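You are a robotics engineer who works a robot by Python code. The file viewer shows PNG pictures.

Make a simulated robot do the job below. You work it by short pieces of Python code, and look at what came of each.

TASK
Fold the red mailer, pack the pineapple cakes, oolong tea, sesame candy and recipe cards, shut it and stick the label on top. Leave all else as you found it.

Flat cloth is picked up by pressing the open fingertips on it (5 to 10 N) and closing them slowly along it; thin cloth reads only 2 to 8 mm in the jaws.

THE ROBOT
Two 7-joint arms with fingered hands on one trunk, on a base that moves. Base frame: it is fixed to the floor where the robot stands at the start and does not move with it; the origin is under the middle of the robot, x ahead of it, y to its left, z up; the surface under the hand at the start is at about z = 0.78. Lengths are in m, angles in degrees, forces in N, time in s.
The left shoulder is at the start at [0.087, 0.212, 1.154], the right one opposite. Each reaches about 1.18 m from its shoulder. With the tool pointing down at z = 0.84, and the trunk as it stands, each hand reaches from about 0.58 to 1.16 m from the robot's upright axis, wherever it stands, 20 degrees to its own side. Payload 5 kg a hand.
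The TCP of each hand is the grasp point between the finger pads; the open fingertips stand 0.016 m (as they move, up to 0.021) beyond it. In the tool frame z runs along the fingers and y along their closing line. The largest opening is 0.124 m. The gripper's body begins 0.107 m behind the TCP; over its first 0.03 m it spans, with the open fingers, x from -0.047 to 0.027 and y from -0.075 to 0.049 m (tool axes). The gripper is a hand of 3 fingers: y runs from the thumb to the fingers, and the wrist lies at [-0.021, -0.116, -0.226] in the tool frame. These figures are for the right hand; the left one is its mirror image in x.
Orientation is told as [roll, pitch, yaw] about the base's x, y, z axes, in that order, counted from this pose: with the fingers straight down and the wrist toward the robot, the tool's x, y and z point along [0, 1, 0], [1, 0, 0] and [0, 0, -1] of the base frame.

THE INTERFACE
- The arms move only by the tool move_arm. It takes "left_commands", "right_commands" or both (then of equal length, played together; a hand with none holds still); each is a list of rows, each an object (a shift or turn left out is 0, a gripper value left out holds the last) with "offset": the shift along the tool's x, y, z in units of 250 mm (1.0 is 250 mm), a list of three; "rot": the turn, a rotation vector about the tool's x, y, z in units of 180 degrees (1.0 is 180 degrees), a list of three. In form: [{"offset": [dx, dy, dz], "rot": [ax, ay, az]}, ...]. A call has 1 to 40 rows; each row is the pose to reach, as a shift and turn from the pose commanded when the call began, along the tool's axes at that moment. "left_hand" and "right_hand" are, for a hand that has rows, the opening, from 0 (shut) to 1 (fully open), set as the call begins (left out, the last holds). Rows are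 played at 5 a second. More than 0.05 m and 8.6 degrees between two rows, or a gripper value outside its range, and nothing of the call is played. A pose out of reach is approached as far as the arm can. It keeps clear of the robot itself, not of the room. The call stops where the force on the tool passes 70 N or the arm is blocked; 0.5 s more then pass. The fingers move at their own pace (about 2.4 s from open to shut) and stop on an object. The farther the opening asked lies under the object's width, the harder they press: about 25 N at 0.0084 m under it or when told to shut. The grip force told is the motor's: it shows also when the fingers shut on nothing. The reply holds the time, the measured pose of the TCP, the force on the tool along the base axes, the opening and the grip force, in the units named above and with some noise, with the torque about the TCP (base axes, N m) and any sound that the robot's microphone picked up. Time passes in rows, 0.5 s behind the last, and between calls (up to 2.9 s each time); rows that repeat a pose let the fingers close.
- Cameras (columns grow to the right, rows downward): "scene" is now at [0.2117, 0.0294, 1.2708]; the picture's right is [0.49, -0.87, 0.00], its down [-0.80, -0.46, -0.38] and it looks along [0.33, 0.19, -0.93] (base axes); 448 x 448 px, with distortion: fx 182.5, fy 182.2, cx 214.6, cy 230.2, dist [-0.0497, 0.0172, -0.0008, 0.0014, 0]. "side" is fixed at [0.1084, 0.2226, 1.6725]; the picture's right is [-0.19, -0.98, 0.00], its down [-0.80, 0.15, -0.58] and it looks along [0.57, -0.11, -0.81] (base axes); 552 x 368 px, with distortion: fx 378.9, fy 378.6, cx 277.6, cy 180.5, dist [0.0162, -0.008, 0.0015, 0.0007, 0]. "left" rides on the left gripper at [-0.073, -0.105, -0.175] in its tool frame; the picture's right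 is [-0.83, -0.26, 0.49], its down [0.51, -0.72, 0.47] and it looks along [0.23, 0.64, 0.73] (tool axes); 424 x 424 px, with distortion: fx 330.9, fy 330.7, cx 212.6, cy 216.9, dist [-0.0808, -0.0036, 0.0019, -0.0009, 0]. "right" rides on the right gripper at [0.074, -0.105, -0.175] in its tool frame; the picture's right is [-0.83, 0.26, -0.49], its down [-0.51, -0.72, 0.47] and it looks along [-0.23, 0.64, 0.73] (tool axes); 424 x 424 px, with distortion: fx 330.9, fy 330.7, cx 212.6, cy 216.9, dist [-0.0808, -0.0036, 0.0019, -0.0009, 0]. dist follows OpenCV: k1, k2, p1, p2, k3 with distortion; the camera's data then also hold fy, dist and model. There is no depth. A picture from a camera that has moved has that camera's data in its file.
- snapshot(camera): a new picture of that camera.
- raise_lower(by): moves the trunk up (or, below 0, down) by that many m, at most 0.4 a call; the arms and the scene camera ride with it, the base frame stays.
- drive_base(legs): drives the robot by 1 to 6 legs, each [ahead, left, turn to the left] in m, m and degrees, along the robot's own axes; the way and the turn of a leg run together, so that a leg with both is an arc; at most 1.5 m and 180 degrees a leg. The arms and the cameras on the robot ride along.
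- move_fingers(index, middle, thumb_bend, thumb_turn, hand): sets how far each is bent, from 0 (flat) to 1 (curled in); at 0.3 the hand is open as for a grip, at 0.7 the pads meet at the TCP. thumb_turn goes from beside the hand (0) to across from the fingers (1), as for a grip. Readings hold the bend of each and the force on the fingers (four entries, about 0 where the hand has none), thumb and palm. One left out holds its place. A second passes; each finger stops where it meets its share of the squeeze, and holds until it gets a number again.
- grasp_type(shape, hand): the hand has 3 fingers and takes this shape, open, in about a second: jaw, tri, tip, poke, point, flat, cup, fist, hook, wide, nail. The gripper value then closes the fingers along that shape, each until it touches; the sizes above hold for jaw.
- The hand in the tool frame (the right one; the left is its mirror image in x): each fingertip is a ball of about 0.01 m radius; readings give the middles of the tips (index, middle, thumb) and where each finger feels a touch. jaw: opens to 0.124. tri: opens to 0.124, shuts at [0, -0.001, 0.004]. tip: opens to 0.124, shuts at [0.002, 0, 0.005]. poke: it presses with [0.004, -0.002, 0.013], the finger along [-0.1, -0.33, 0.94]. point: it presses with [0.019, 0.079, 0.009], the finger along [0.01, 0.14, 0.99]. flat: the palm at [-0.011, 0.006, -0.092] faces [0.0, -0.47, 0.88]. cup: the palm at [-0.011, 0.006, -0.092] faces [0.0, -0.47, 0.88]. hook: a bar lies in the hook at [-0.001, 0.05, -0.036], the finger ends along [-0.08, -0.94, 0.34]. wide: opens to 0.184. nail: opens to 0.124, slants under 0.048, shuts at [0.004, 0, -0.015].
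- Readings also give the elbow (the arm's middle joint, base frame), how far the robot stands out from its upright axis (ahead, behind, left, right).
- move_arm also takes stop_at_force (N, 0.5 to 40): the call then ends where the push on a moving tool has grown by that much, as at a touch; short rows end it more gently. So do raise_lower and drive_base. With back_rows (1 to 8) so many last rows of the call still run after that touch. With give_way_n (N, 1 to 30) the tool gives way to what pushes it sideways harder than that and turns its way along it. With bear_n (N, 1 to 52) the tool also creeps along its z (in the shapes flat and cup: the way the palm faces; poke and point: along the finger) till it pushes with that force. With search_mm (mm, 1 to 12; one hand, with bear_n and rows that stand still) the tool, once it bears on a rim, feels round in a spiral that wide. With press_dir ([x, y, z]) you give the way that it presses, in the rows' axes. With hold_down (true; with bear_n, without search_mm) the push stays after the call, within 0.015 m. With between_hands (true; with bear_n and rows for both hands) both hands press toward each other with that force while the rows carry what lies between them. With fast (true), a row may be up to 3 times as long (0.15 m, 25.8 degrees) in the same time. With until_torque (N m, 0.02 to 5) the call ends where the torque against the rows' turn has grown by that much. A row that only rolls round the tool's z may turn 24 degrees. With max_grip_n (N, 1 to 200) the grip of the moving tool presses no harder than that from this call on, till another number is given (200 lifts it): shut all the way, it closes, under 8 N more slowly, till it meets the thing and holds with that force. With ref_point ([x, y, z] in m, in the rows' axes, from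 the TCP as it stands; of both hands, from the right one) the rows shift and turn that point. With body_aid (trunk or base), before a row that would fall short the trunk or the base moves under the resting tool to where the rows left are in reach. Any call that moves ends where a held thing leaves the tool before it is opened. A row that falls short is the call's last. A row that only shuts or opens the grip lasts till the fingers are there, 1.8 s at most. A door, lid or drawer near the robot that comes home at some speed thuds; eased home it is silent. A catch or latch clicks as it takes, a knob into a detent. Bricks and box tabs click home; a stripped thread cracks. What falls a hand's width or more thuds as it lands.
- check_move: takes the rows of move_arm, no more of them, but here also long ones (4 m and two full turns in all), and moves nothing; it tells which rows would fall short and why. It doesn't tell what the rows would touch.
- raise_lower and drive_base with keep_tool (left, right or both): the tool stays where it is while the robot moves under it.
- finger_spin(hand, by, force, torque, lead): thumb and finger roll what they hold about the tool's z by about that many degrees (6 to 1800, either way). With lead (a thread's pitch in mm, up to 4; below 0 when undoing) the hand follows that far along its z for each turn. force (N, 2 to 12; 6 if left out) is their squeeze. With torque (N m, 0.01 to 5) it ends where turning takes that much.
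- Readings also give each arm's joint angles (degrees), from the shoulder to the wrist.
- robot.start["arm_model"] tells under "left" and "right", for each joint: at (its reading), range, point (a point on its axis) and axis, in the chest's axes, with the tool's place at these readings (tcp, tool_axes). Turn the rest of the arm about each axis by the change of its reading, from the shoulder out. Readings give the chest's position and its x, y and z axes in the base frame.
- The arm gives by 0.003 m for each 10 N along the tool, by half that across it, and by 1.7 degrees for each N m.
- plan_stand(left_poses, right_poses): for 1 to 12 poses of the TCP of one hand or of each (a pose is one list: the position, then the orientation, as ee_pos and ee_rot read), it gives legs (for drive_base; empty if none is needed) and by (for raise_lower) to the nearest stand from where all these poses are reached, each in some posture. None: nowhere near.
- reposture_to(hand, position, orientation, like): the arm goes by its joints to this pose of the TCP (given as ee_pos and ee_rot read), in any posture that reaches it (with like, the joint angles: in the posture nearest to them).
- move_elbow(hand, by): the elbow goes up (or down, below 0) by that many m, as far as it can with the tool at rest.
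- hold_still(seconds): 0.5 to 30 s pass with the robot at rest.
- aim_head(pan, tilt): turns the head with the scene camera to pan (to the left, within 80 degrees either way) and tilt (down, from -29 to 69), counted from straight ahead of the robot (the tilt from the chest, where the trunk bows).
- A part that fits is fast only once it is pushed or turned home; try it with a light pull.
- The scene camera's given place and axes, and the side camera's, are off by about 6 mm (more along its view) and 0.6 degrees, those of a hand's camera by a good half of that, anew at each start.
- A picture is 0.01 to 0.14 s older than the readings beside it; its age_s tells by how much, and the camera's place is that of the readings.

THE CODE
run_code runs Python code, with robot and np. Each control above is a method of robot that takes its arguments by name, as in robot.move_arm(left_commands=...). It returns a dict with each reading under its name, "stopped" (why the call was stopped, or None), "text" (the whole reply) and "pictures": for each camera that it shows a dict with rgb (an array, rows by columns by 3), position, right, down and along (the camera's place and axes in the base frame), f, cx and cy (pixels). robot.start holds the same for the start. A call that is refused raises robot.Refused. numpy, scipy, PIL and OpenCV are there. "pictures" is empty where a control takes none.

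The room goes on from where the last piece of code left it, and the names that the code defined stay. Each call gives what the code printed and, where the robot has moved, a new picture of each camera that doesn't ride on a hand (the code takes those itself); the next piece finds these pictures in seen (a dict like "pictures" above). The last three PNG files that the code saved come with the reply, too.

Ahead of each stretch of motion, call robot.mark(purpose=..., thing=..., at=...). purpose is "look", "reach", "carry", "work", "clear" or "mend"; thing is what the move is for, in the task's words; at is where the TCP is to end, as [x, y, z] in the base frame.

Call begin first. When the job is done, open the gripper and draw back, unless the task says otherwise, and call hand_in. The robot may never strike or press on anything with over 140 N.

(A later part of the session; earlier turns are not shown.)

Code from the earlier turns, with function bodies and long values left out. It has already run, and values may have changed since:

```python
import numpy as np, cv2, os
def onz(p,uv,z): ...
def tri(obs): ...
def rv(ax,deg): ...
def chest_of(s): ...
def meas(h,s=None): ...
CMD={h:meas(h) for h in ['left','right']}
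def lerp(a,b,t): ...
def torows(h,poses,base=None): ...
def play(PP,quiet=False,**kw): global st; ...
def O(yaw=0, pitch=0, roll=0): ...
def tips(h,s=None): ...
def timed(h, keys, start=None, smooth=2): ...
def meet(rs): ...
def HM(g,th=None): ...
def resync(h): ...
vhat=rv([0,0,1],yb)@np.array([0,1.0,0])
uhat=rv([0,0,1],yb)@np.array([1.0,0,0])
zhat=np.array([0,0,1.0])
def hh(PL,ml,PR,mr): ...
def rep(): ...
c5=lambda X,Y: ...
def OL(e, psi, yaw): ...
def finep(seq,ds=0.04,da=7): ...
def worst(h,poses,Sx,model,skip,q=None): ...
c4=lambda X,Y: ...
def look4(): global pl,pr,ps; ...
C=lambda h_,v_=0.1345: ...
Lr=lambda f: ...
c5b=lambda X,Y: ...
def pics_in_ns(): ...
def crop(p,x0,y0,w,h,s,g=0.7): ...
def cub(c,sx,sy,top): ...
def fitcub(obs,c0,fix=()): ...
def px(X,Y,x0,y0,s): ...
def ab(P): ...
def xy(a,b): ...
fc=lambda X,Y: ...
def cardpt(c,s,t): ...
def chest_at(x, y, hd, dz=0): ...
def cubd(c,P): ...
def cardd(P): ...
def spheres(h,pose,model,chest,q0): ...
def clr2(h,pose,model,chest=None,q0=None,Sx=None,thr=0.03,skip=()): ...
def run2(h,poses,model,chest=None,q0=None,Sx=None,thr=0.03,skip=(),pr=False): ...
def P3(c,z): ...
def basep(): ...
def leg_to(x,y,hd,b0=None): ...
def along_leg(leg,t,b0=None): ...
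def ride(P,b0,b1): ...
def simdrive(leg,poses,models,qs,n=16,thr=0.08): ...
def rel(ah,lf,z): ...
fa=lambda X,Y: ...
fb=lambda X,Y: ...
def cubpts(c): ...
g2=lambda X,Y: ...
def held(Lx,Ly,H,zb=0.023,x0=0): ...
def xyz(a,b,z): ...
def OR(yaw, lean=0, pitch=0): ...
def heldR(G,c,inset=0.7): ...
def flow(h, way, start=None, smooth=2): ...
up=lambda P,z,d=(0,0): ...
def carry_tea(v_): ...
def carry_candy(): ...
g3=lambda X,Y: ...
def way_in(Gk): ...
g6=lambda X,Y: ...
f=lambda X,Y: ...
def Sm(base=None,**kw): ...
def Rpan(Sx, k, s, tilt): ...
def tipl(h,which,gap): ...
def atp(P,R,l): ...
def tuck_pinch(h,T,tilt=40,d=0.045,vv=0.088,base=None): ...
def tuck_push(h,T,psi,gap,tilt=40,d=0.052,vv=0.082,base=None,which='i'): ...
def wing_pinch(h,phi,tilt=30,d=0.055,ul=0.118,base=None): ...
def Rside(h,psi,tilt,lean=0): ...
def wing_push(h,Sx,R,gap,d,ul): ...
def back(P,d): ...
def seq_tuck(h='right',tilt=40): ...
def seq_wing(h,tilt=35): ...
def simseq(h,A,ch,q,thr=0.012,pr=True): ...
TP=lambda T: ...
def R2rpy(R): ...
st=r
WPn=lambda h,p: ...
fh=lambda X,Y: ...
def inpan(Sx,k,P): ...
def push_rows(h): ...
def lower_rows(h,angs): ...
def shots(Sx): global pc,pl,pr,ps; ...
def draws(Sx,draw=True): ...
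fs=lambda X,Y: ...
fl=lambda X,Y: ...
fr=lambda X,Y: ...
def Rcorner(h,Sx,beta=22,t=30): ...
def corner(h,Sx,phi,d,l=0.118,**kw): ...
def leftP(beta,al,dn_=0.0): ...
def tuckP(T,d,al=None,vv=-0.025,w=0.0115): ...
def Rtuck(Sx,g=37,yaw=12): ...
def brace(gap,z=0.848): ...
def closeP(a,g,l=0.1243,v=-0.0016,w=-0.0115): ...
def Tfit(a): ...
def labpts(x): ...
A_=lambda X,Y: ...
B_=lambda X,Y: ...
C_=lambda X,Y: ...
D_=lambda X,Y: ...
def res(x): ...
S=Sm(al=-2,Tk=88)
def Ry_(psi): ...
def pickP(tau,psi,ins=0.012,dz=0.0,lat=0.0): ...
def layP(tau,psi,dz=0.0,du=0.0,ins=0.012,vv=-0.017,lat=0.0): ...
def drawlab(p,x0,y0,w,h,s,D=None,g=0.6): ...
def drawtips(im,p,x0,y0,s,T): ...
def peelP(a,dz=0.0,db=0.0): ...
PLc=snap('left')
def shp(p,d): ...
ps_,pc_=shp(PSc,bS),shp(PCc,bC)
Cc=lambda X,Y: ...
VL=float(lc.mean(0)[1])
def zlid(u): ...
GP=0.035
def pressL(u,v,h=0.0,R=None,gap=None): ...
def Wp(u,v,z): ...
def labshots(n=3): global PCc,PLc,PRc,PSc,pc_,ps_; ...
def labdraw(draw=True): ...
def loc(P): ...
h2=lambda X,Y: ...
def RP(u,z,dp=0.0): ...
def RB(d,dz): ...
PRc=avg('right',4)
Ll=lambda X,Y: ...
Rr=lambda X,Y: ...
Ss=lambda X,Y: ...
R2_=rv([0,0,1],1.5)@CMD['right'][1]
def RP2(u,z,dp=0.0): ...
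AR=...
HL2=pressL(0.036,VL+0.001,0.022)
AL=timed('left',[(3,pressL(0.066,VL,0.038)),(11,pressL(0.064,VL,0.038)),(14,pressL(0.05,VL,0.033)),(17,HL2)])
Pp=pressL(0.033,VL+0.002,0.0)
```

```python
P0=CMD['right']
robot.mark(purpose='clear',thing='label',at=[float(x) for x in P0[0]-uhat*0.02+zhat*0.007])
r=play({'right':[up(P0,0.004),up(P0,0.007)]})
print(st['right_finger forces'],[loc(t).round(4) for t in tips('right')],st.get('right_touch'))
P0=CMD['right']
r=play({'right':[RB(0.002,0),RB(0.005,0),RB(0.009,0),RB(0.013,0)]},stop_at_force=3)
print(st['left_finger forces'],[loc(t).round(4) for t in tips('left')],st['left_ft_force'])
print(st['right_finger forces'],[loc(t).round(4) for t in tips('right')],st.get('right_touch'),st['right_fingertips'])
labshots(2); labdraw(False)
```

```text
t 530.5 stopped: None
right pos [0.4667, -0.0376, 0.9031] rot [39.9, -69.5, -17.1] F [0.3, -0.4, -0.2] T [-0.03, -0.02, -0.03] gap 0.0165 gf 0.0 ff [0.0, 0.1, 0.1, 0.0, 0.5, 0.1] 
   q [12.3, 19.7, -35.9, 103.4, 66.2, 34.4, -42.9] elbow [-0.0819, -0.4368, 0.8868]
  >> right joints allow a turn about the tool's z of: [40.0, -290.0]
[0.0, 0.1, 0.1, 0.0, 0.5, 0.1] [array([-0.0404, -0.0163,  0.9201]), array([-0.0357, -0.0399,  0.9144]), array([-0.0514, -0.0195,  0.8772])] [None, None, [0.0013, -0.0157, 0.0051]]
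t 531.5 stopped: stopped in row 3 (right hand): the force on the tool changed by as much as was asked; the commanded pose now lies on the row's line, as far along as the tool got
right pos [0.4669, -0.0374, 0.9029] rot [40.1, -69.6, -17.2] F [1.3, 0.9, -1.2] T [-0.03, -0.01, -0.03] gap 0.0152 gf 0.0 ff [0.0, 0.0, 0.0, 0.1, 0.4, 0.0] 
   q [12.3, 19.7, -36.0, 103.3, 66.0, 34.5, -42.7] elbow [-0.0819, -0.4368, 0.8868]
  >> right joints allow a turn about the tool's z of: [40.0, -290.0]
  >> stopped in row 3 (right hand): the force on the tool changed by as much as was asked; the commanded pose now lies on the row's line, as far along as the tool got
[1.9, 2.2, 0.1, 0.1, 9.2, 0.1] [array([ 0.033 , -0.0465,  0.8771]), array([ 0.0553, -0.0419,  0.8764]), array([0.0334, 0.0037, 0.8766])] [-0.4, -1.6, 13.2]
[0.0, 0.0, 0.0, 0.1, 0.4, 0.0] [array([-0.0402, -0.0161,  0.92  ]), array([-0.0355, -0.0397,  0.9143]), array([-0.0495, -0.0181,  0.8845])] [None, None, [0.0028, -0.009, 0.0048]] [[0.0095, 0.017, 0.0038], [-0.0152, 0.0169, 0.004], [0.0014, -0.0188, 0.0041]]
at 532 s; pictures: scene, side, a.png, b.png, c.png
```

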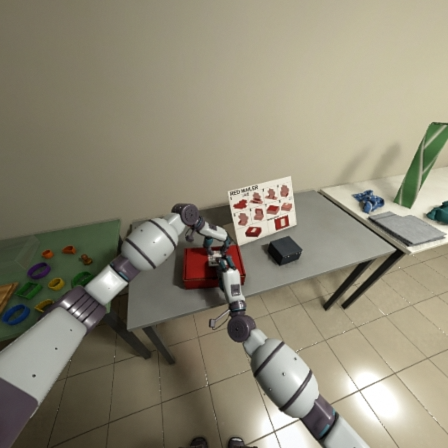

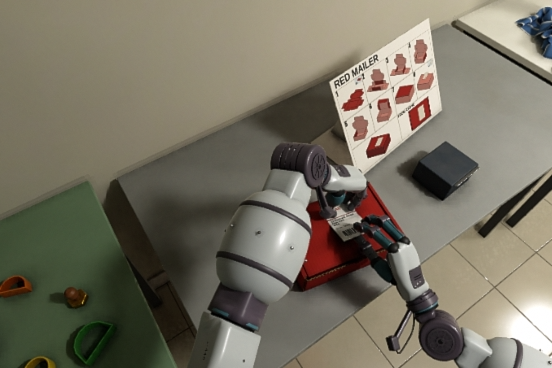

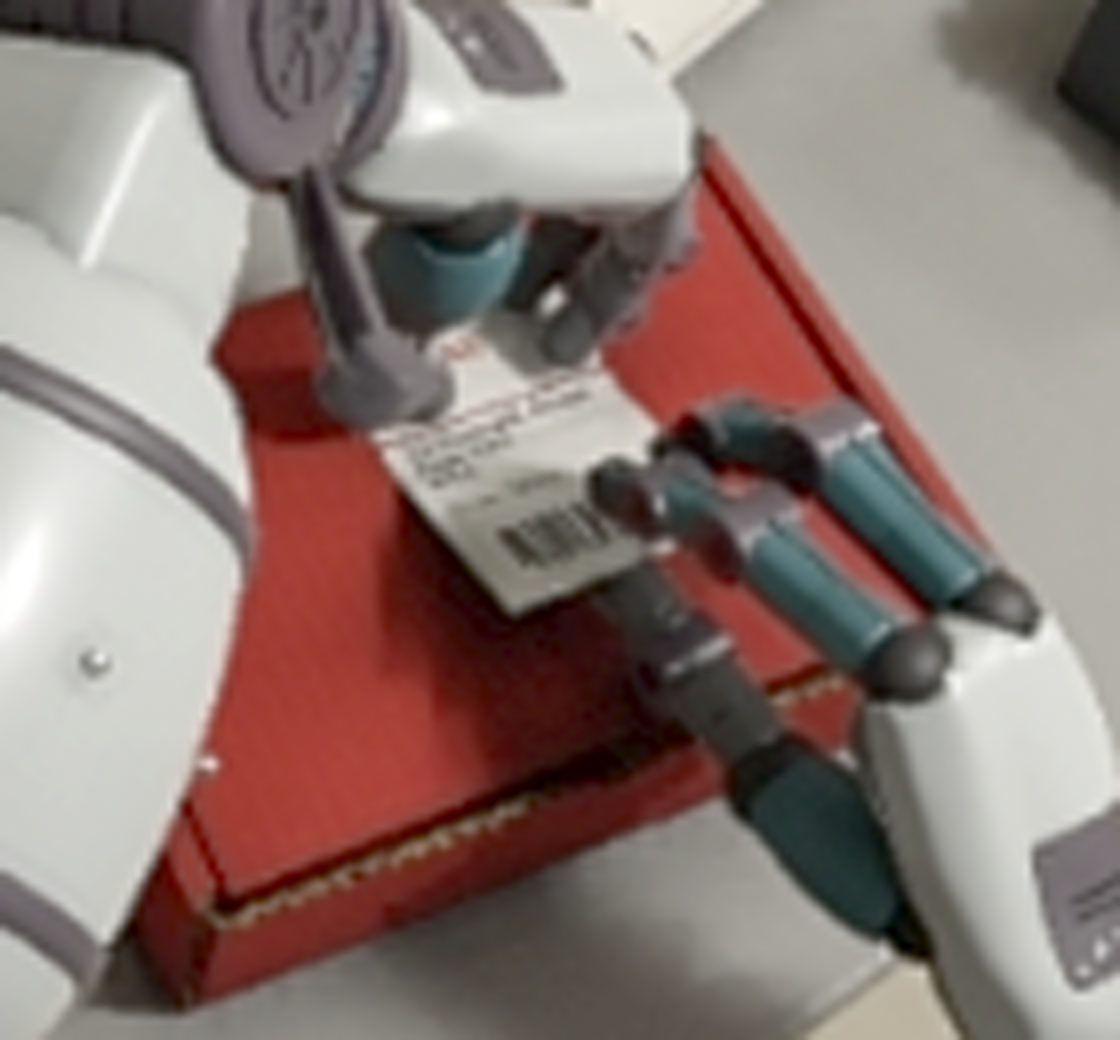

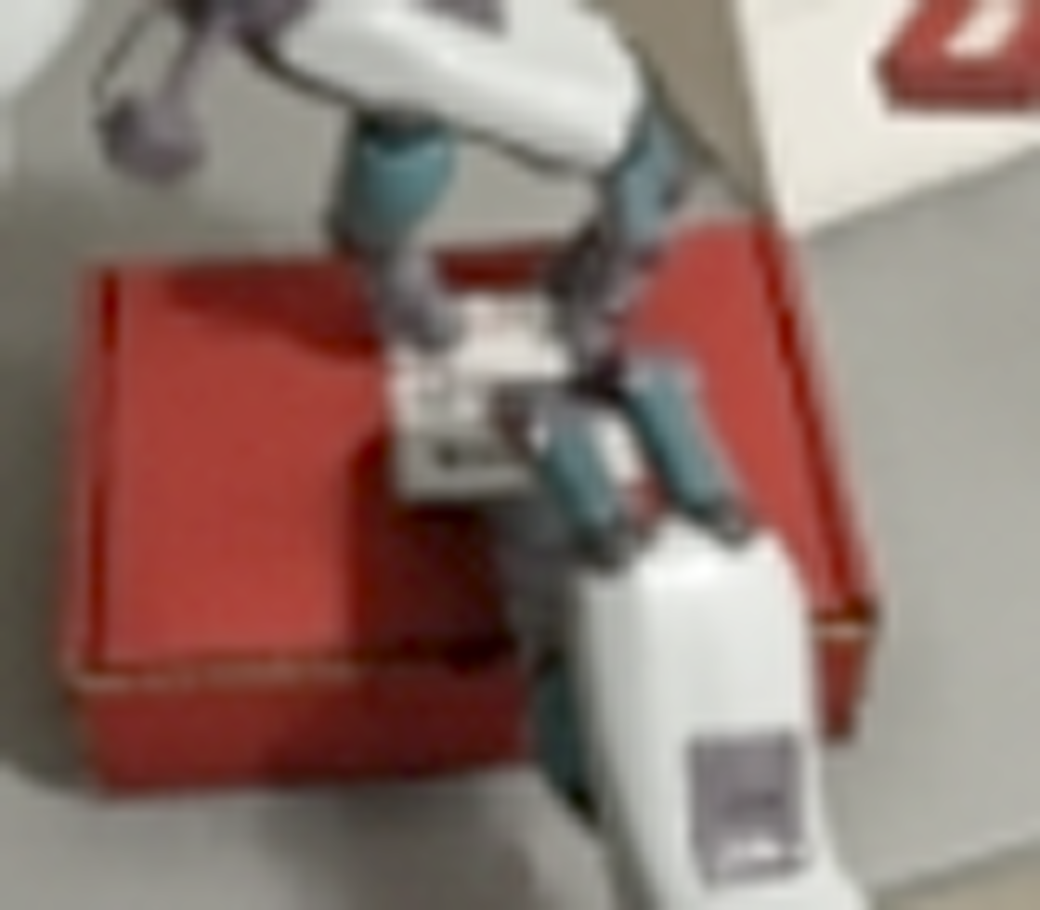

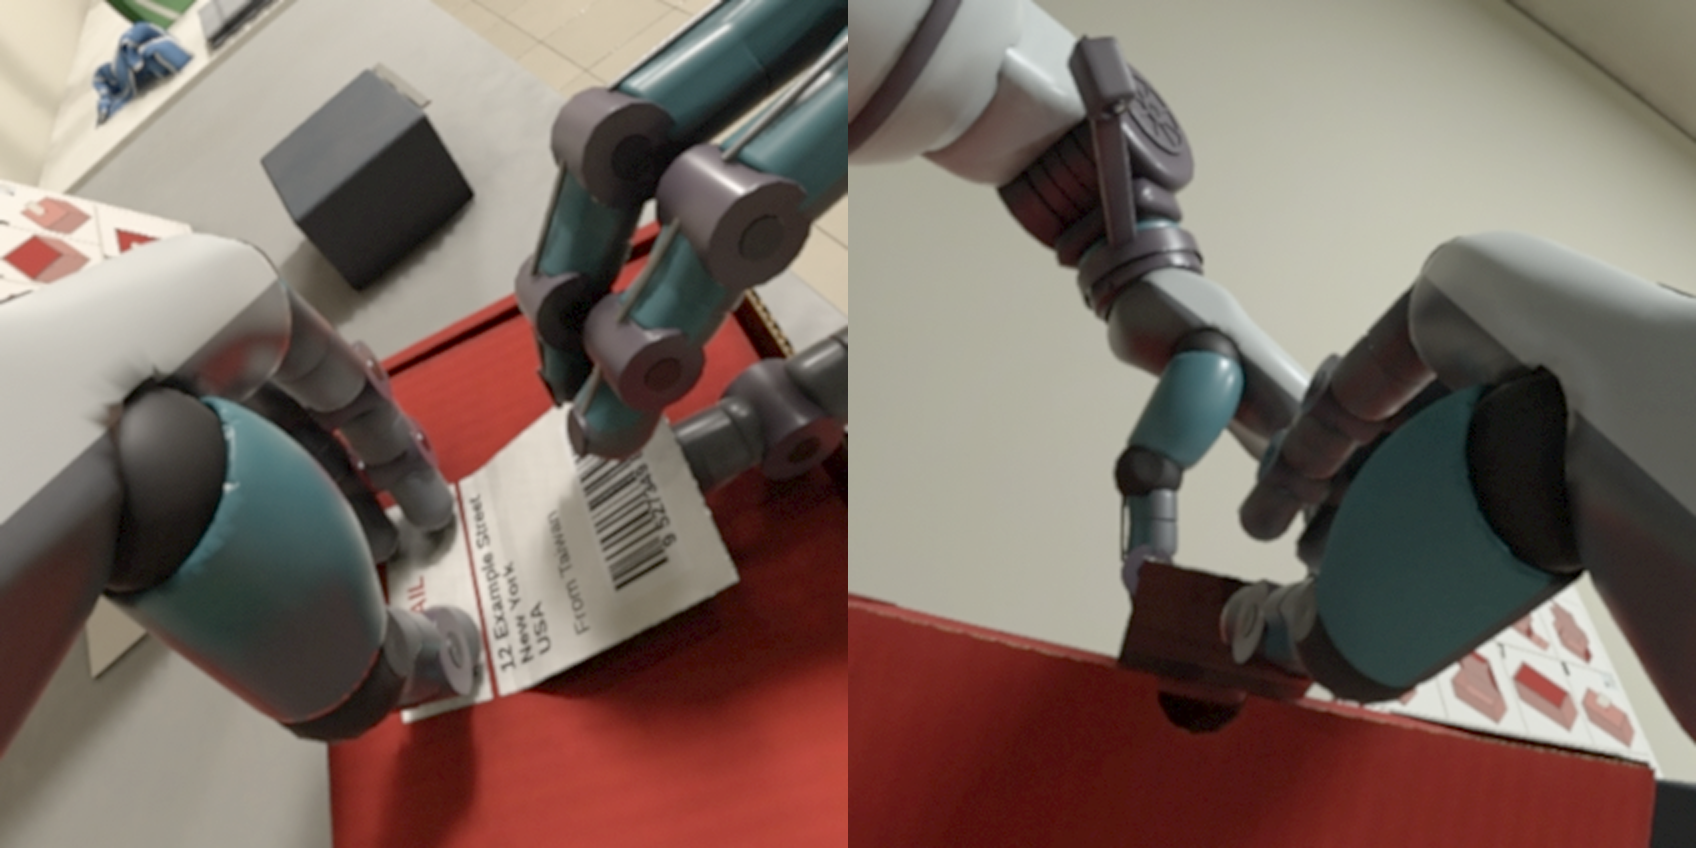

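```python
for n_,uv in (('FL',(403,720)),('streakL',(495,698)),('streakR',(458,484))): print(n_,loc(onz(PLc,h2(*uv),0.8645)[0]).round(4))
NLp,e=tri([(PLc,h2(738,580)),(PRc,h2(291,561)-[1.2,-1.5]),(ps_,Ss(513,617))]); print('NL',loc(NLp).round(4),e)
resync('right'); P0=CMD['right']; Bl=np.array([0.002,-0.009,0.0045]); B0=P0[0]+P0[1]@Bl; print('B',loc(B0).round(4),loc(P0[0]).round(4),loc(meas('right')[0]).round(4))
def Bpos(phi,psi): return np.array([-0.04*np.cos(np.radians(psi))-0.03*np.cos(np.radians(phi)),0.04*np.sin(np.radians(psi))+0.03*np.sin(np.radians(phi))])
def rollP(dphi,psi,pull=0.0,dz=0.0):
    d=Bpos(20+dphi,psi)-Bpos(20,28); return atp(B0+uhat*(d[0]-pull)+zhat*(d[1]+dz),rv(vhat,dphi)@P0[1],Bl)
mL=meas('left'); q=None
for dphi,psi,pull in ((0,28,0),(7,24,0),(14,21,0.0005),(21,18,0.001),(28,16,0.001),(35,14,0.001),(42,13,0.001),(49,12,0.001),(49,12,0.02),(49,12,0.05)):
    P=rollP(dphi,psi,pull); b,q,e=clr2('right',P,HM(0.016),None,q,S,0.03); print(dphi,loc(P[0]).round(4),q.round().astype(int),b,hh(mL,HM(0.033),P,HM(0.016)),round(e,4))
```

```text
FL [0.0574 0.0187 0.8645]
streakL [0.0254 0.0197 0.8645]
streakR [ 0.025  -0.0561  0.8645]
NL [-0.0523  0.0199  0.8944] [array([4.4, 3. ]), array([2.1, 0.6]), array([-0. , -0.7])]
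B [-0.0461 -0.019   0.8941] [-0.0472 -0.0235  0.9033] [-0.0473 -0.0234  0.9029]
0 [-0.0472 -0.0235  0.9033] [ 12  20 -36 103  66  35 -42] {'F': ('th1_2', 0.013), 'Ld': ('th0_0', 0.013), 'Tk': ('th1_1', 0.018)} (0.048, 'th1_4', 'idx0_0') 0.0
7 [-0.0458 -0.0235  0.9042] [  8  15 -29 107  77  24 -56] {'F': ('th1_1', 0.019), 'Ld': ('th0_0', 0.015), 'Tk': ('th0_4', 0.022)} (0.043, 'idx2_6', 'mid0_4') 0.0
14 [-0.0441 -0.0235  0.9054] [  5   7 -22 111 106  14 -89] {'F': ('th1_1', 0.025), 'Ld': ('th0_0', 0.017), 'Tk': ('th0_3', 0.027)} (0.037, 'idx2_6', 'mid0_4') 0.0
21 [-0.042  -0.0235  0.9061] [  11   16  -30  114  128   28 -102] {'Ld': ('th0_0', 0.018)} (0.032, 'idx2_7', 'mid1_1') 0.0
28 [-0.0387 -0.0235  0.907 ] [  16   20  -34  117  142   38 -109] {'Ld': ('th0_0', 0.02)} (0.022, 'palm', 'idx1_5') 0.0
35 [-0.0352 -0.0235  0.9075] [  20   23  -37  118  153   47 -114] {'Ld': ('th0_0', 0.022)} (0.011, 'palm', 'idx1_5') 0.0001
42 [-0.0313 -0.0235  0.9081] [  29   29  -44  119  162   57 -110] {'Ld': ('th0_0', 0.024)} (0.001, 'palm', 'idx1_5') 0.0001
49 [-0.0272 -0.0235  0.9082] [  30   27  -45  118  162   64 -111] {'Ld': ('th0_0', 0.026)} (-0.006, 'idx2_8', 'mid1_5') 0.0379
49 [-0.0462 -0.0235  0.9082] [  27   28  -44  121  162   64 -111] {'Ld': ('th0_0', 0.027)} (0.01, 'palm', 'idx1_5') 0.0396
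49 [-0.0762 -0.0235  0.9082] [  28   33  -48  124  162   66 -106] {'F': ('th0_0', 0.022), 'Ld': ('th0_0', 0.029), 'Tk': ('th0_0', 0.029)} (0.038, 'palm', 'idx1_5') 0.0302
at 532 s; pictures: scene, side
```

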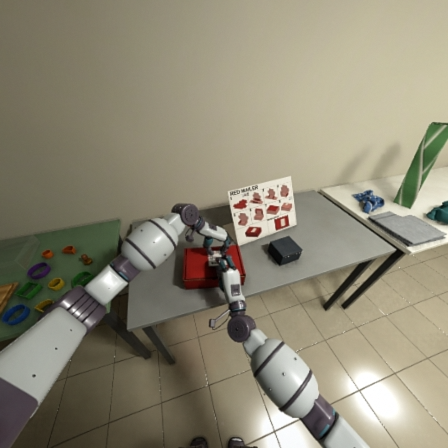

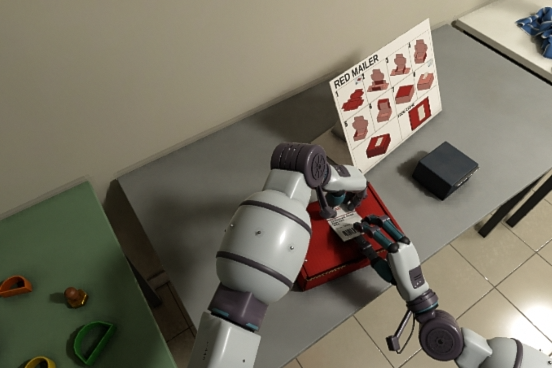

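```python
K=[(4,26,0),(8,23,0),(12,20,0),(16,17,0.0003),(20,14,0.0006),(24,12,0.001),(27,10,0.002),(29,9,0.004),(30,8,0.007),(30,8,0.010),(30,8,0.013)]
A=[rollP(*k) for k in K]
Q=simseq('right',[(P,S,0.016) for P in A],chest_of(st),np.array(st['right_joint angles']),0.03)
print([hh(mL,HM(0.033),P,HM(0.016))[0] for P in A], loc(A[-1][0]))
print(robot.check_move(right_commands=torows('right',A))['text'])
robot.mark(purpose='clear',thing='label',at=[float(x) for x in A[-1][0]])
r=play({'right':A},stop_at_force=7)
print(st['left_finger forces'],[loc(t).round(4) for t in tips('left')],st['left_ft_force'])
print(st['right_finger forces'],[loc(t).round(4) for t in tips('right')],st.get('right_touch'),st['right_fingertips'])
labshots(2); labdraw(False)
```

```text
right q0 [ 10  17 -33 106  71  29 -49] qe [  15   21  -35  118  144   40 -110] maxstep [ 3  6  6  2 22  8 19] j6 [29, 18, 36, 40] j7max 110.0 {'F': ('th1_2', 0.017, 0), 'Ld': ('th0_0', 0.014, 0), 'Tk': ('th0_4', 0.021, 0)}
[0.045, 0.042, 0.039, 0.037, 0.034, 0.03, 0.027, 0.026, 0.027, 0.03, 0.033] [-0.05080563 -0.02346489  0.90212607]
every row is in reach
right fingertips at the last pose, as now bent (base frame): [[0.477, -0.029, 0.913], [0.482, -0.051, 0.906], [0.451, -0.035, 0.888]]
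t 534.2 stopped: None
right pos [0.4615, -0.0378, 0.9015] rot [22.4, -40.5, -2.1] F [-0.1, 0.6, 0.4] T [0.01, 0.01, 0.03] gap 0.0137 gf 0.1 ff [0.0, 0.0, 0.0, 0.0, 0.1, 0.0] 
   q [15.2, 21.5, -34.7, 118.3, 144.9, 40.7, -110.8] elbow [-0.059, -0.4499, 0.8945]
  >> right joints allow a turn about the tool's z of: [40.0, -140.0]
[1.8, 2.7, 0.0, 0.0, 8.5, 0.0] [array([ 0.0329, -0.0462,  0.8771]), array([ 0.0554, -0.0423,  0.877 ]), array([0.0333, 0.004 , 0.8766])] [-0.7, -1.2, 13.8]
[0.0, 0.0, 0.0, 0.0, 0.1, 0.0] [array([-0.0379, -0.0156,  0.9126]), array([-0.0367, -0.0391,  0.9053]), array([-0.0643, -0.0187,  0.8871])] None [[0.0095, 0.017, 0.0038], [-0.0152, 0.0169, 0.004], [0.0003, -0.0187, 0.0034]]
at 534 s; pictures: scene, side, a.png, b.png, c.png
```

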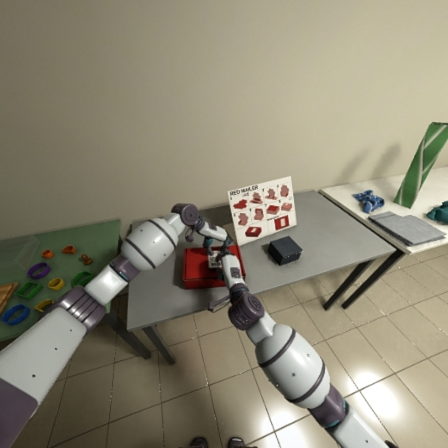

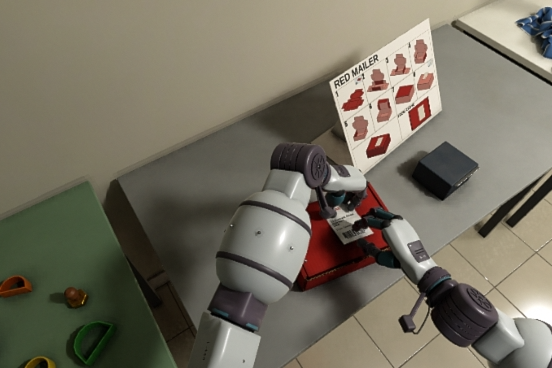

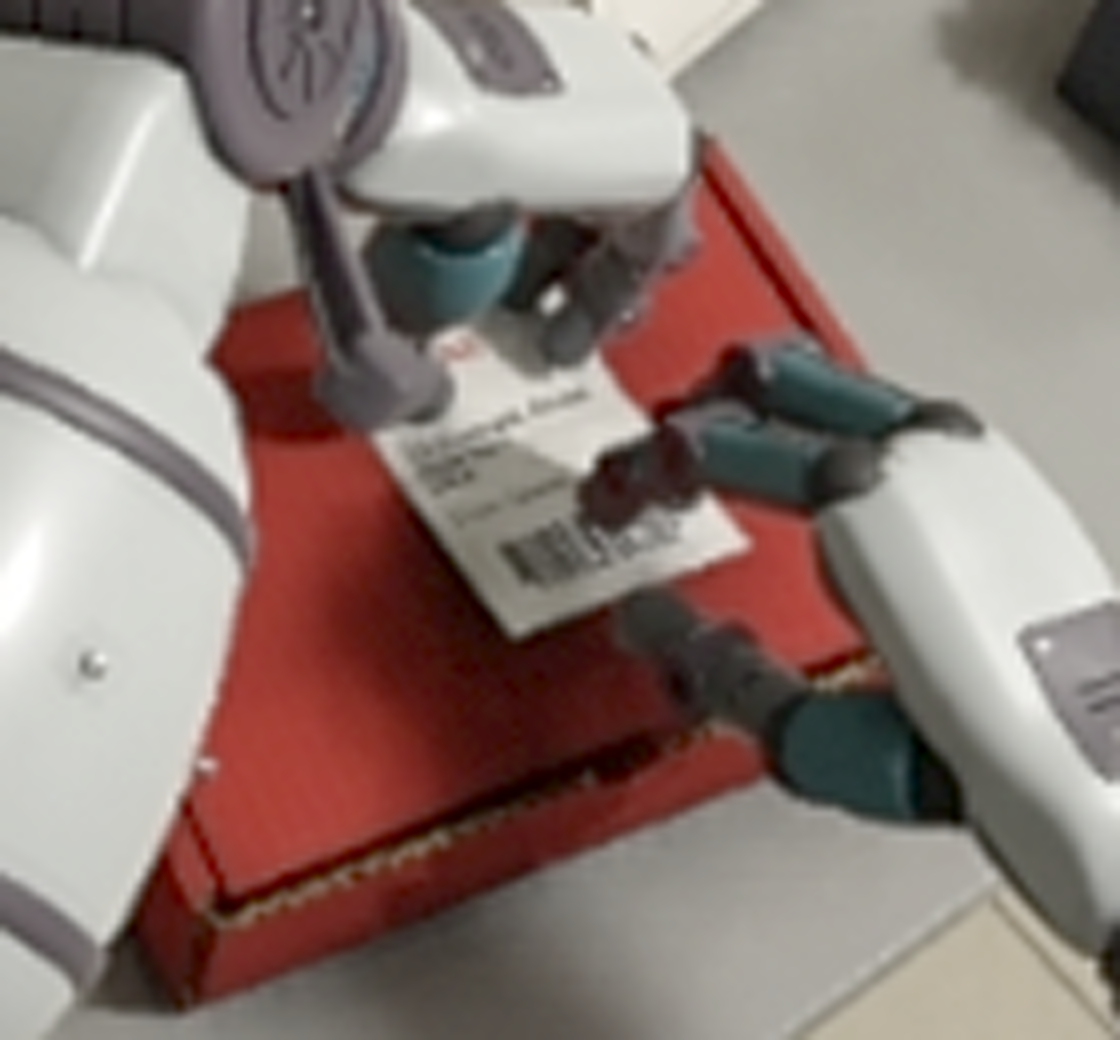

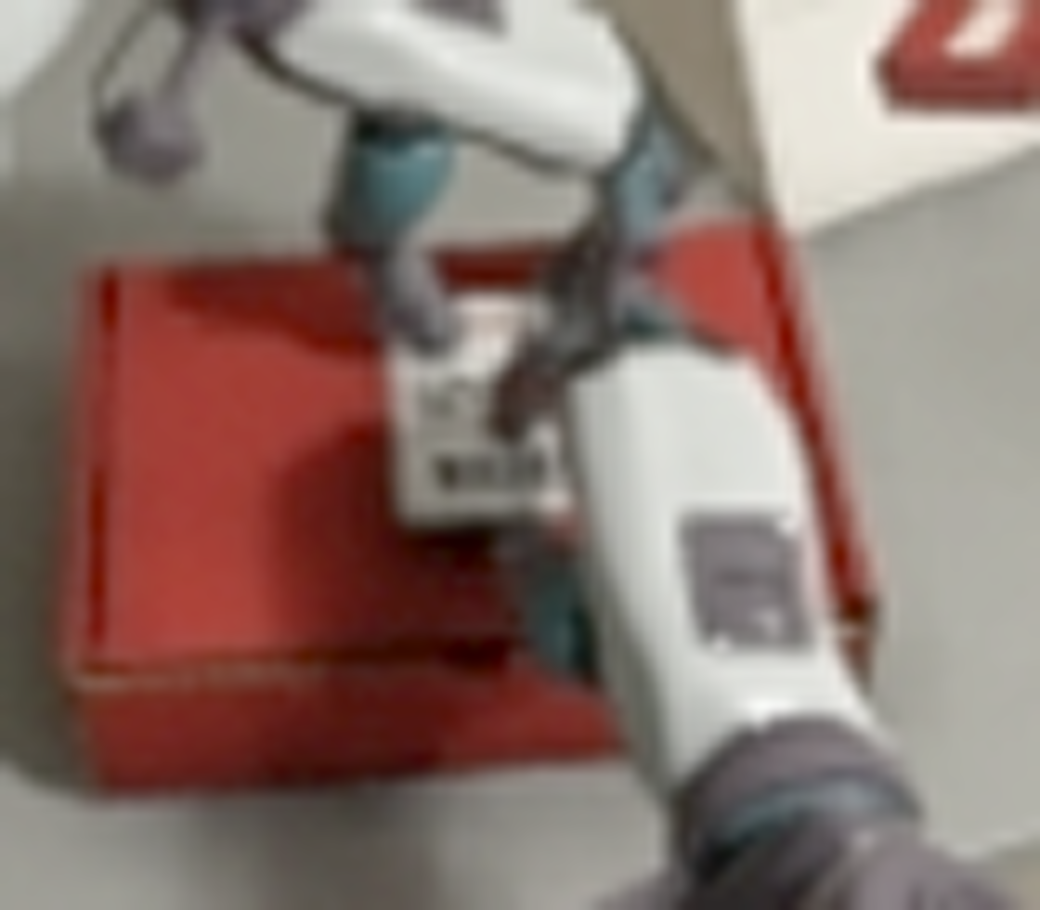

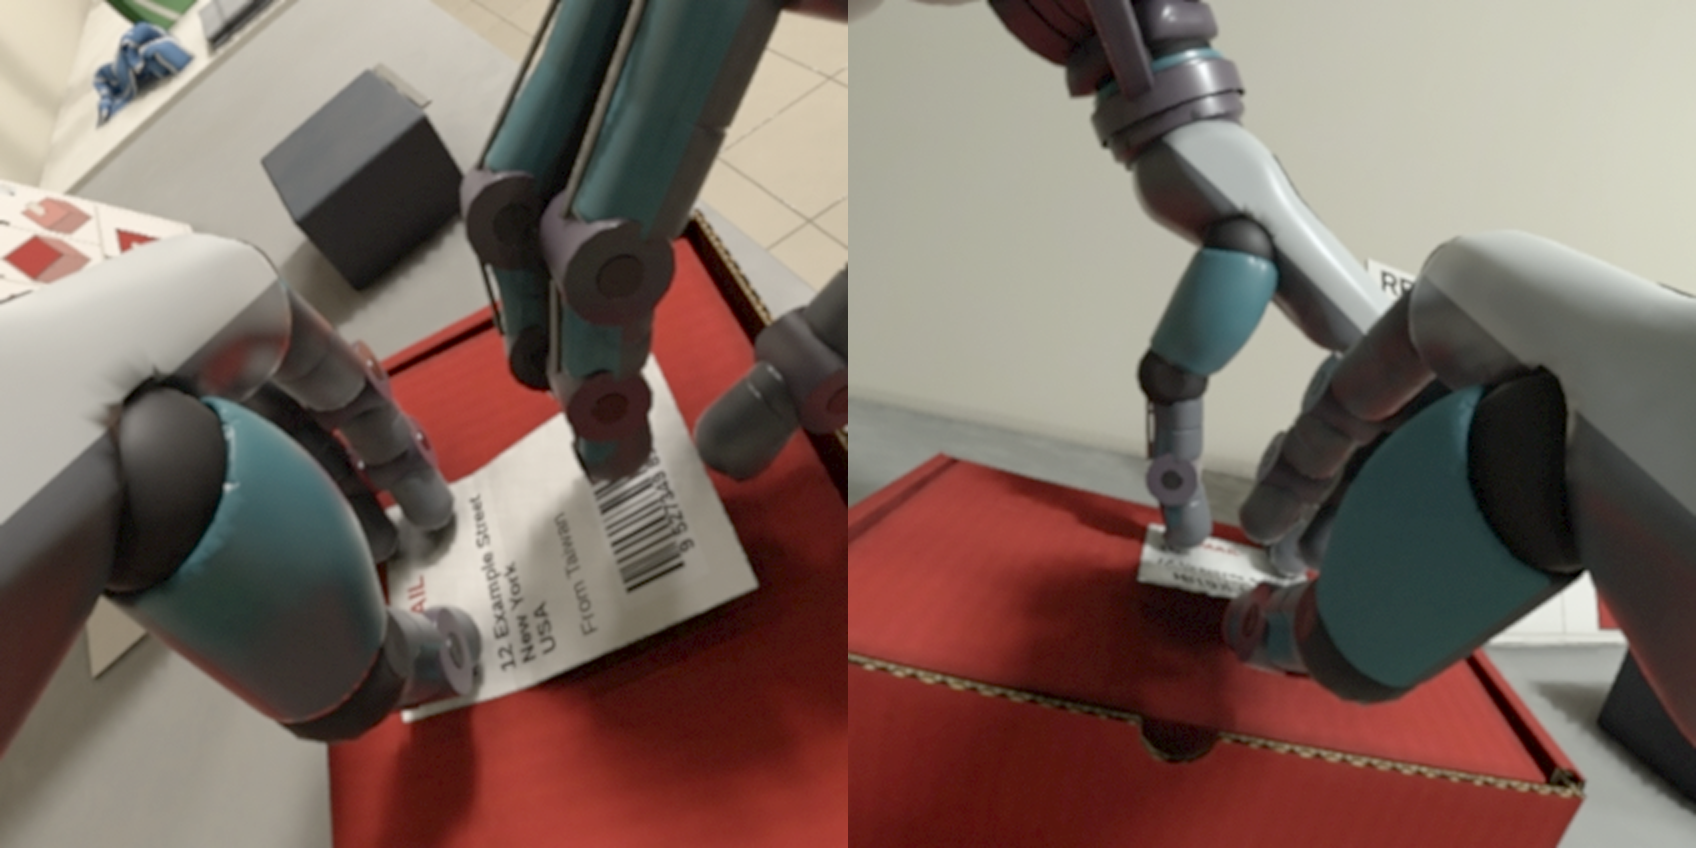

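```python
resync('left'); P0=CMD['right']; mL=CMD['left']; print(loc(mL[0]).round(4),loc(meas('left')[0]).round(4))
RE=(Wp(-0.185,-0.12,0.955),rv([0,0,1],5)@P0[1])
AR=timed('right',[(2,(P0[0]-uhat*0.018+zhat*0.006,P0[1])),(4,(P0[0]-uhat*0.055+zhat*0.024-vhat*0.015,P0[1])),(10,RE)],smooth=1)
GP=0.03; Rpl=O(S['yaw']-80,0)
Pm=pressL(-0.006,VL+0.001,0.0)
AL=timed('left',[(3,mL),(5,up(mL,0.014)),(8,up(Pm,0.028)),(10,up(Pm,0.02))],smooth=1)
Q=simseq('right',[(P,S,0.016) for P in AR],chest_of(st),np.array(st['right_joint angles']),0.03)
print([hh(a,HM(0.033),b,HM(0.03))[0] for a,b in zip(AL,AR)],hh(pressL(-0.048,VL,0),HM(0.03),RE,HM(0.08)))
print(robot.check_move(right_commands=torows('right',AR),left_commands=torows('left',AL))['text'])
```

```text
[ 0.0377 -0.0167  0.8725] [ 0.0368 -0.0189  0.8801]
right q0 [  14   22  -35  119  144   41 -111] qe [  -2   41  -25  137  149   36 -105] maxstep [3 3 2 3 1 2 1] j6 [41, 42, 40, 36] j7max 111.0 {'F': ('th0_0', 0.021, 1), 'Ld': ('th0_0', 0.02, 0), 'Tk': ('th0_0', 0.022, 0)}
[0.038, 0.048, 0.062, 0.079, 0.091, 0.095, 0.097, 0.103, 0.116, 0.133] (0.084, 'idx2_8', 'idx0_0')
every row is in reach
left fingertips at the last pose, as now bent (base frame): [[0.512, -0.052, 0.897], [0.534, -0.044, 0.897], [0.503, -0.003, 0.898]]
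right fingertips at the last pose, as now bent (base frame): [[0.361, -0.146, 0.966], [0.368, -0.168, 0.959], [0.336, -0.156, 0.941]]
at 534 s; pictures: scene, side
```

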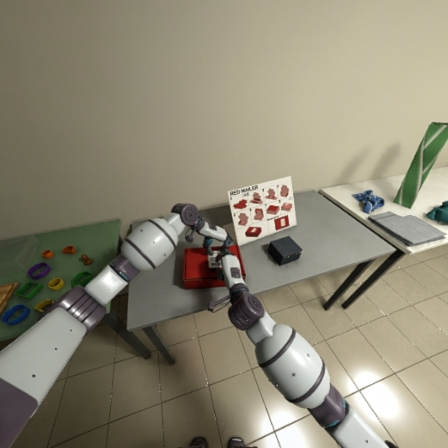

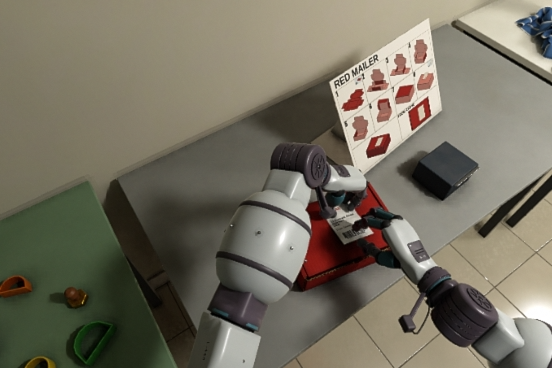

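```python
AL=timed('left',[(2,mL),(4,up(mL,0.013)),(5,up(mL,0.022)),(8,up(Pm,0.026)),(10,up(Pm,0.017))],smooth=1)
robot.mark(purpose='work',thing='label',at=[float(x) for x in Pm[0]])
r=play({'right':AR,'left':AL},left_hand=GP/0.124)
labshots(1); labdraw(True)
```

```text
t 535.8 stopped: stopped in row 6 (left hand): the held thing left the tool; the commanded pose is now the measured one
right pos [0.4158, -0.0638, 0.9253] rot [22.5, -40.6, -1.6] F [-0.1, 1.0, -0.2] T [0.0, 0.01, -0.03] gap 0.0138 gf 0.1 ff [0.0, 0.0, 0.1, 0.1, 0.0, 0.1] 
   q [10.5, 26.1, -34.3, 126.7, 145.1, 43.1, -110.5] elbow [-0.0913, -0.4916, 0.9079]
left pos [0.5498, -0.016, 0.8865] rot [-0.1, -0.4, -71.1] F [0.5, 0.4, -0.3] T [-0.05, -0.01, 0.02] gap 0.0274 gf 0.1 ff [0.0, 0.0, 0.0, 0.0, 0.0, 0.1] 
   q [59.1, 23.4, -47.1, 84.7, 68.9, -72.3, -38.3] elbow [0.1545, 0.3206, 1.0448]
  >> left joints allow a turn about the tool's z of: [140.0, -110.0]
  >> right joints allow a turn about the tool's z of: [40.0, -130.0]
  >> stopped in row 6 (left hand): the held thing left the tool; the commanded pose is now the measured one
at 536 s; pictures: scene, side, a.png, b.png, c.png
```

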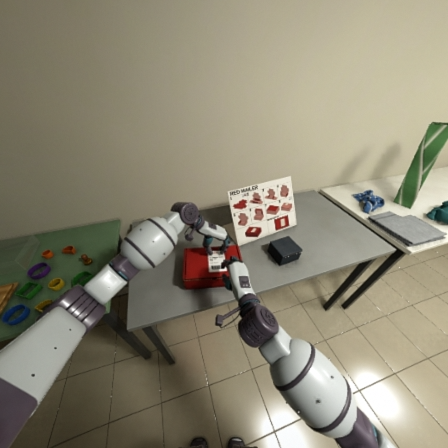

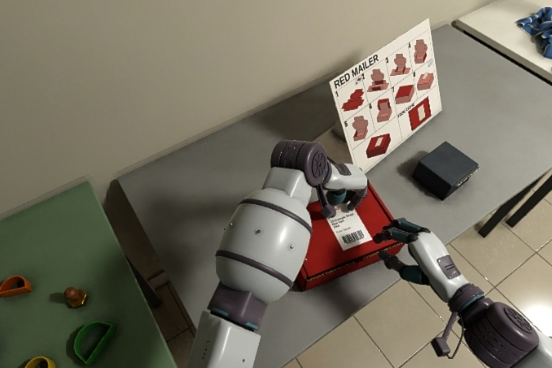

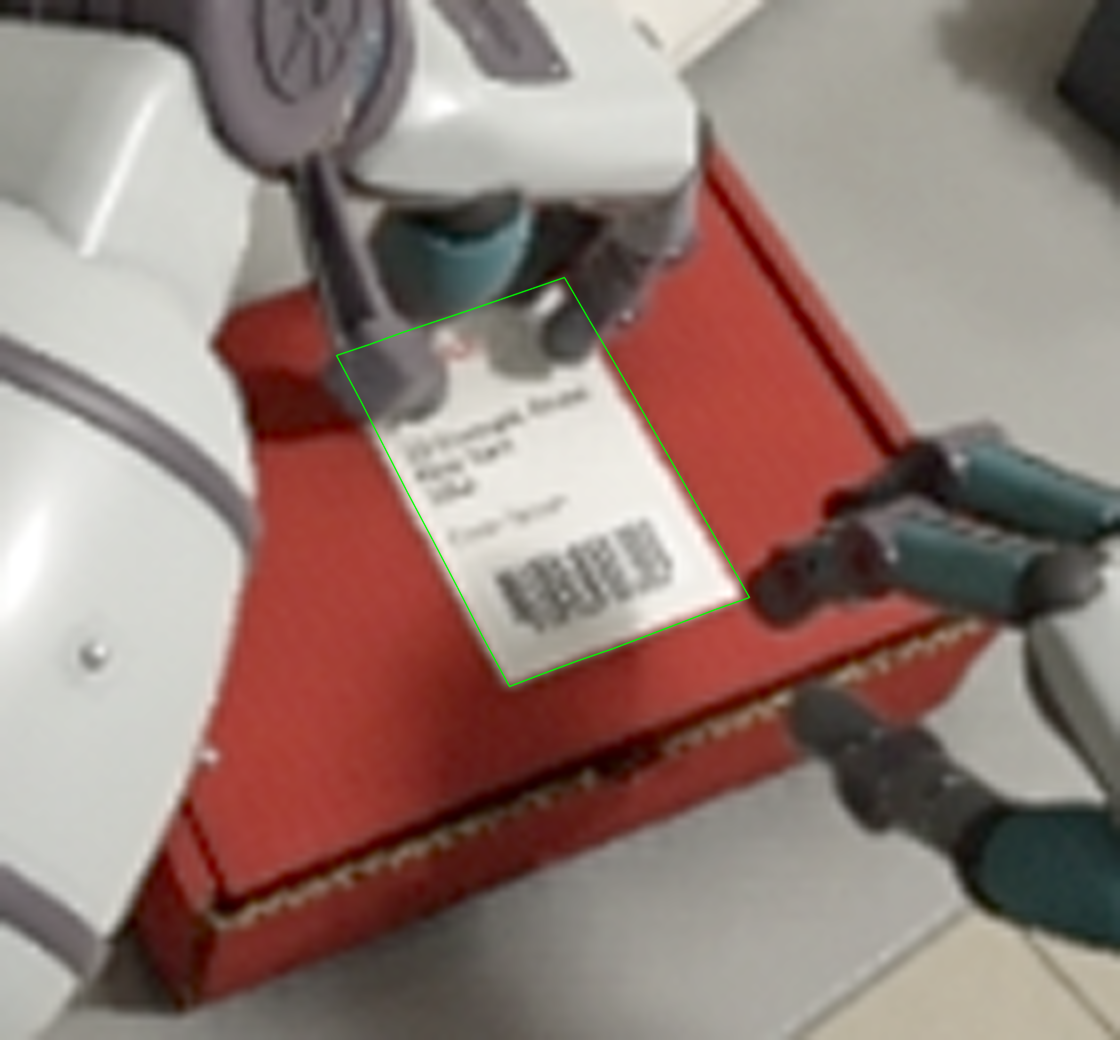

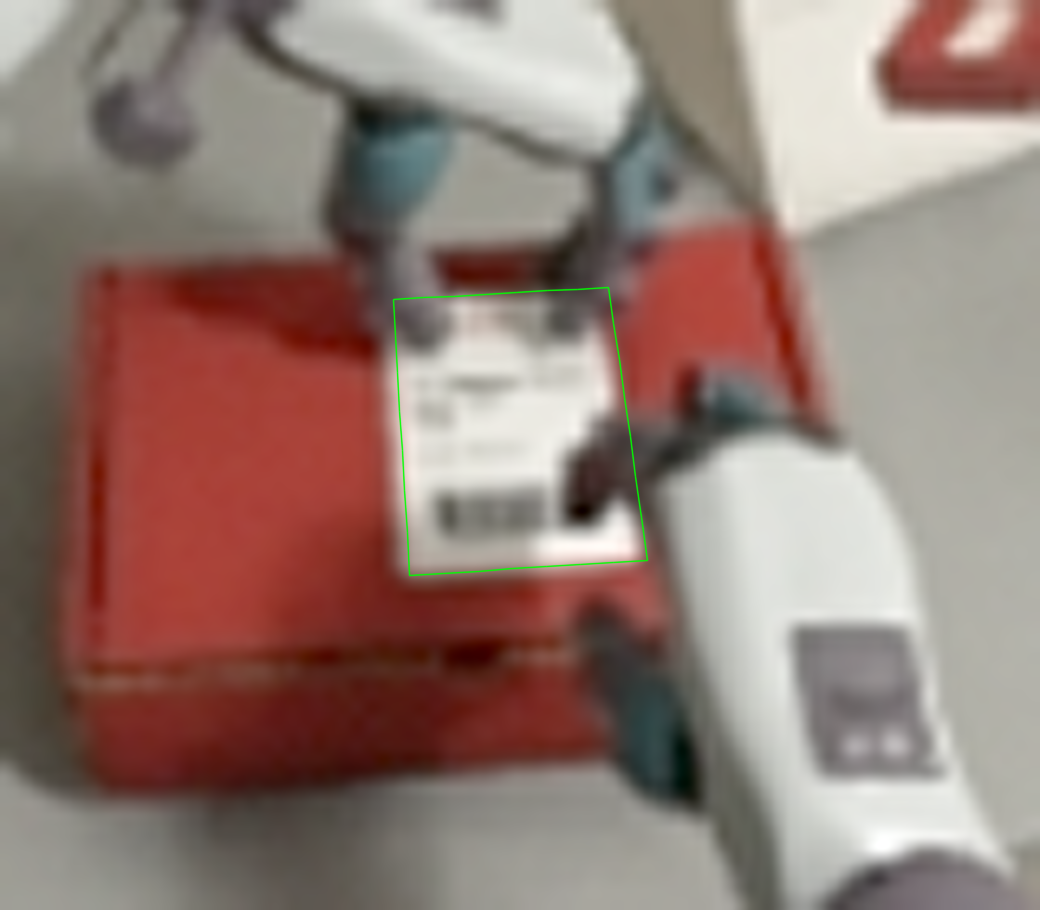

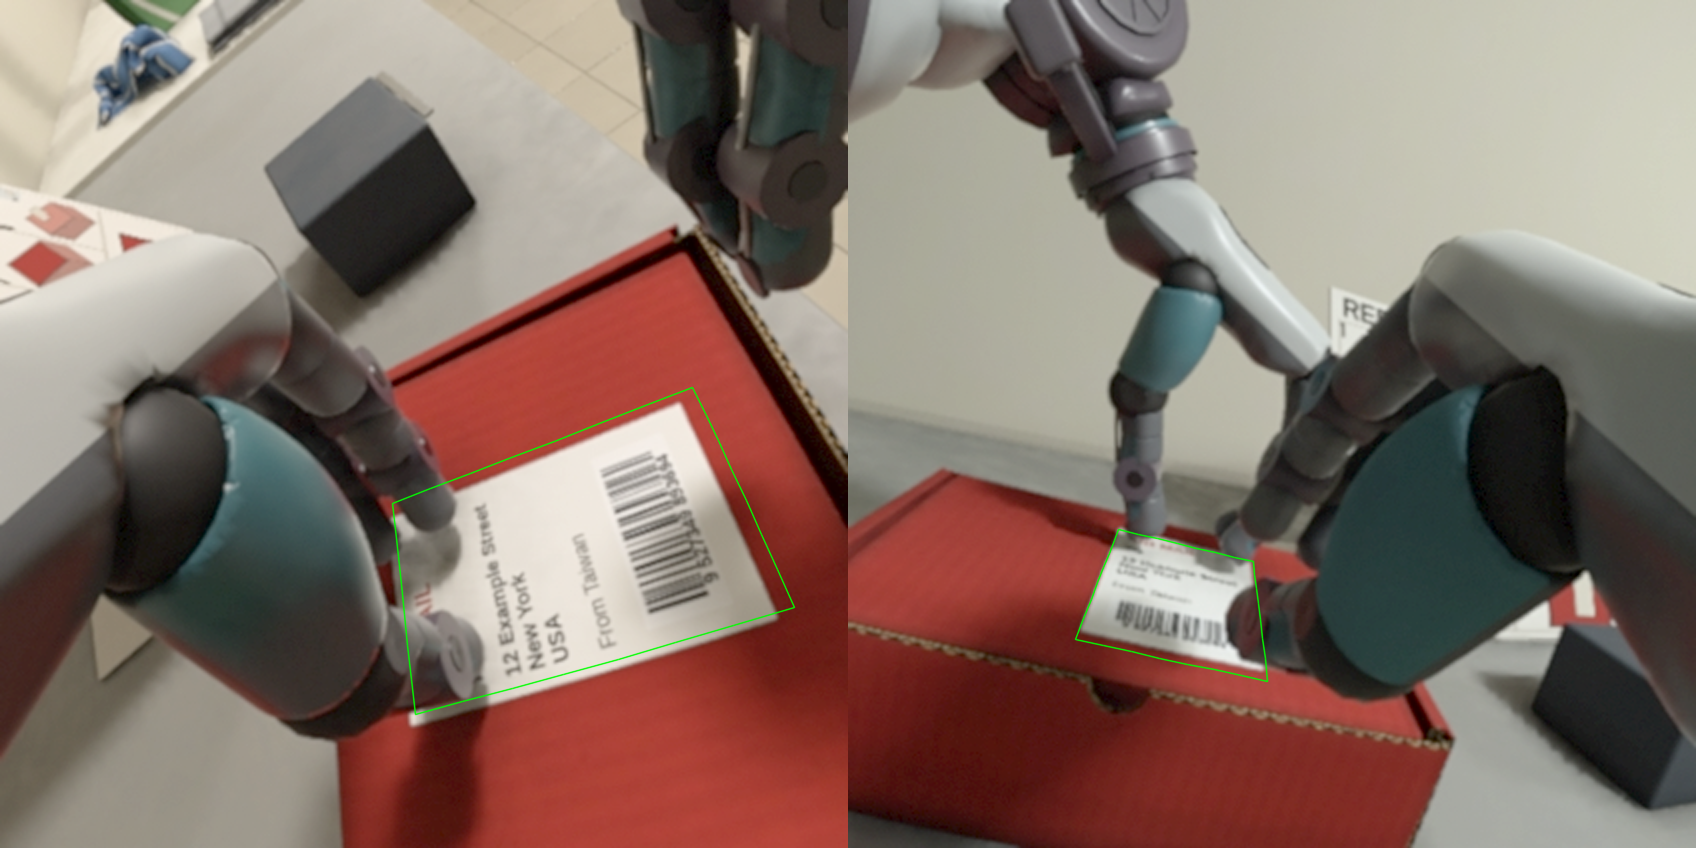

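```python
resync('left'); resync('right')
Rpl=rv(uhat,2)@O(S['yaw']-80,0)
def dab(u,n=17,right=None):
    global r
    Pd=pressL(u,VL+0.002,0.0); mL=CMD['left']
    robot.mark(purpose='work',thing='label',at=[float(x) for x in Pd[0]])
    z0=max(mL[0][2],0.8935); L0=(np.array([mL[0][0],mL[0][1],z0]),mL[1])
    A=timed('left',[(2,L0),(3,(lerp(L0,Pd,0.2)[0]*[1,1,0]+zhat*(z0+0.003),L0[1])),(6,up(Pd,0.012)),(8,up(Pd,0.004))],smooth=0)
    PP={'left':A}
    if right is not None: PP['right']=timed('right',[(8,right)])
    r=play(PP,quiet=True)
    if r['stopped']:
        print(r['stopped']); resync('left'); mL=CMD['left']; L0=(np.array([mL[0][0],mL[0][1],z0]),mL[1])
        r=play({'left':timed('left',[(1,L0),(4,up(Pd,0.012)),(6,up(Pd,0.004))],smooth=0)},quiet=True)
    r=play({'left':[CMD['left']]*7},bear_n=n,quiet=True)
    print(st['time_s'],r['stopped'],st['left_ft_force'],st['left_finger forces'],[loc(t).round(4).tolist() for t in tips('left')],st.get('sound'))
    resync('left')
dab(-0.008,right=RE)
print(r['text'][:200])
labshots(1); labdraw(True)
```

```text
539.8 None [0.7, 2.0, 17.4] [15.9, 1.1, 0.0, 0.1, 0.0, 0.1] [[-0.0075, -0.043, 0.8755], [0.0175, -0.0401, 0.8754], [-0.0076, 0.0086, 0.877]] None
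time_s: 539.8
left_ee_pos: [0.5096, -0.0244, 0.8804]
left_ee_rot: [0.7, 1.2, -69.8]
left_ft_force: [0.7, 2.0, 17.4]
left_mean force: [1.6, 0.08, 14.26]
left_ft_torque: [-0.42, 0.01, 0.03]
left_finger_
at 540 s; pictures: scene, side, a.png, b.png, c.png
```

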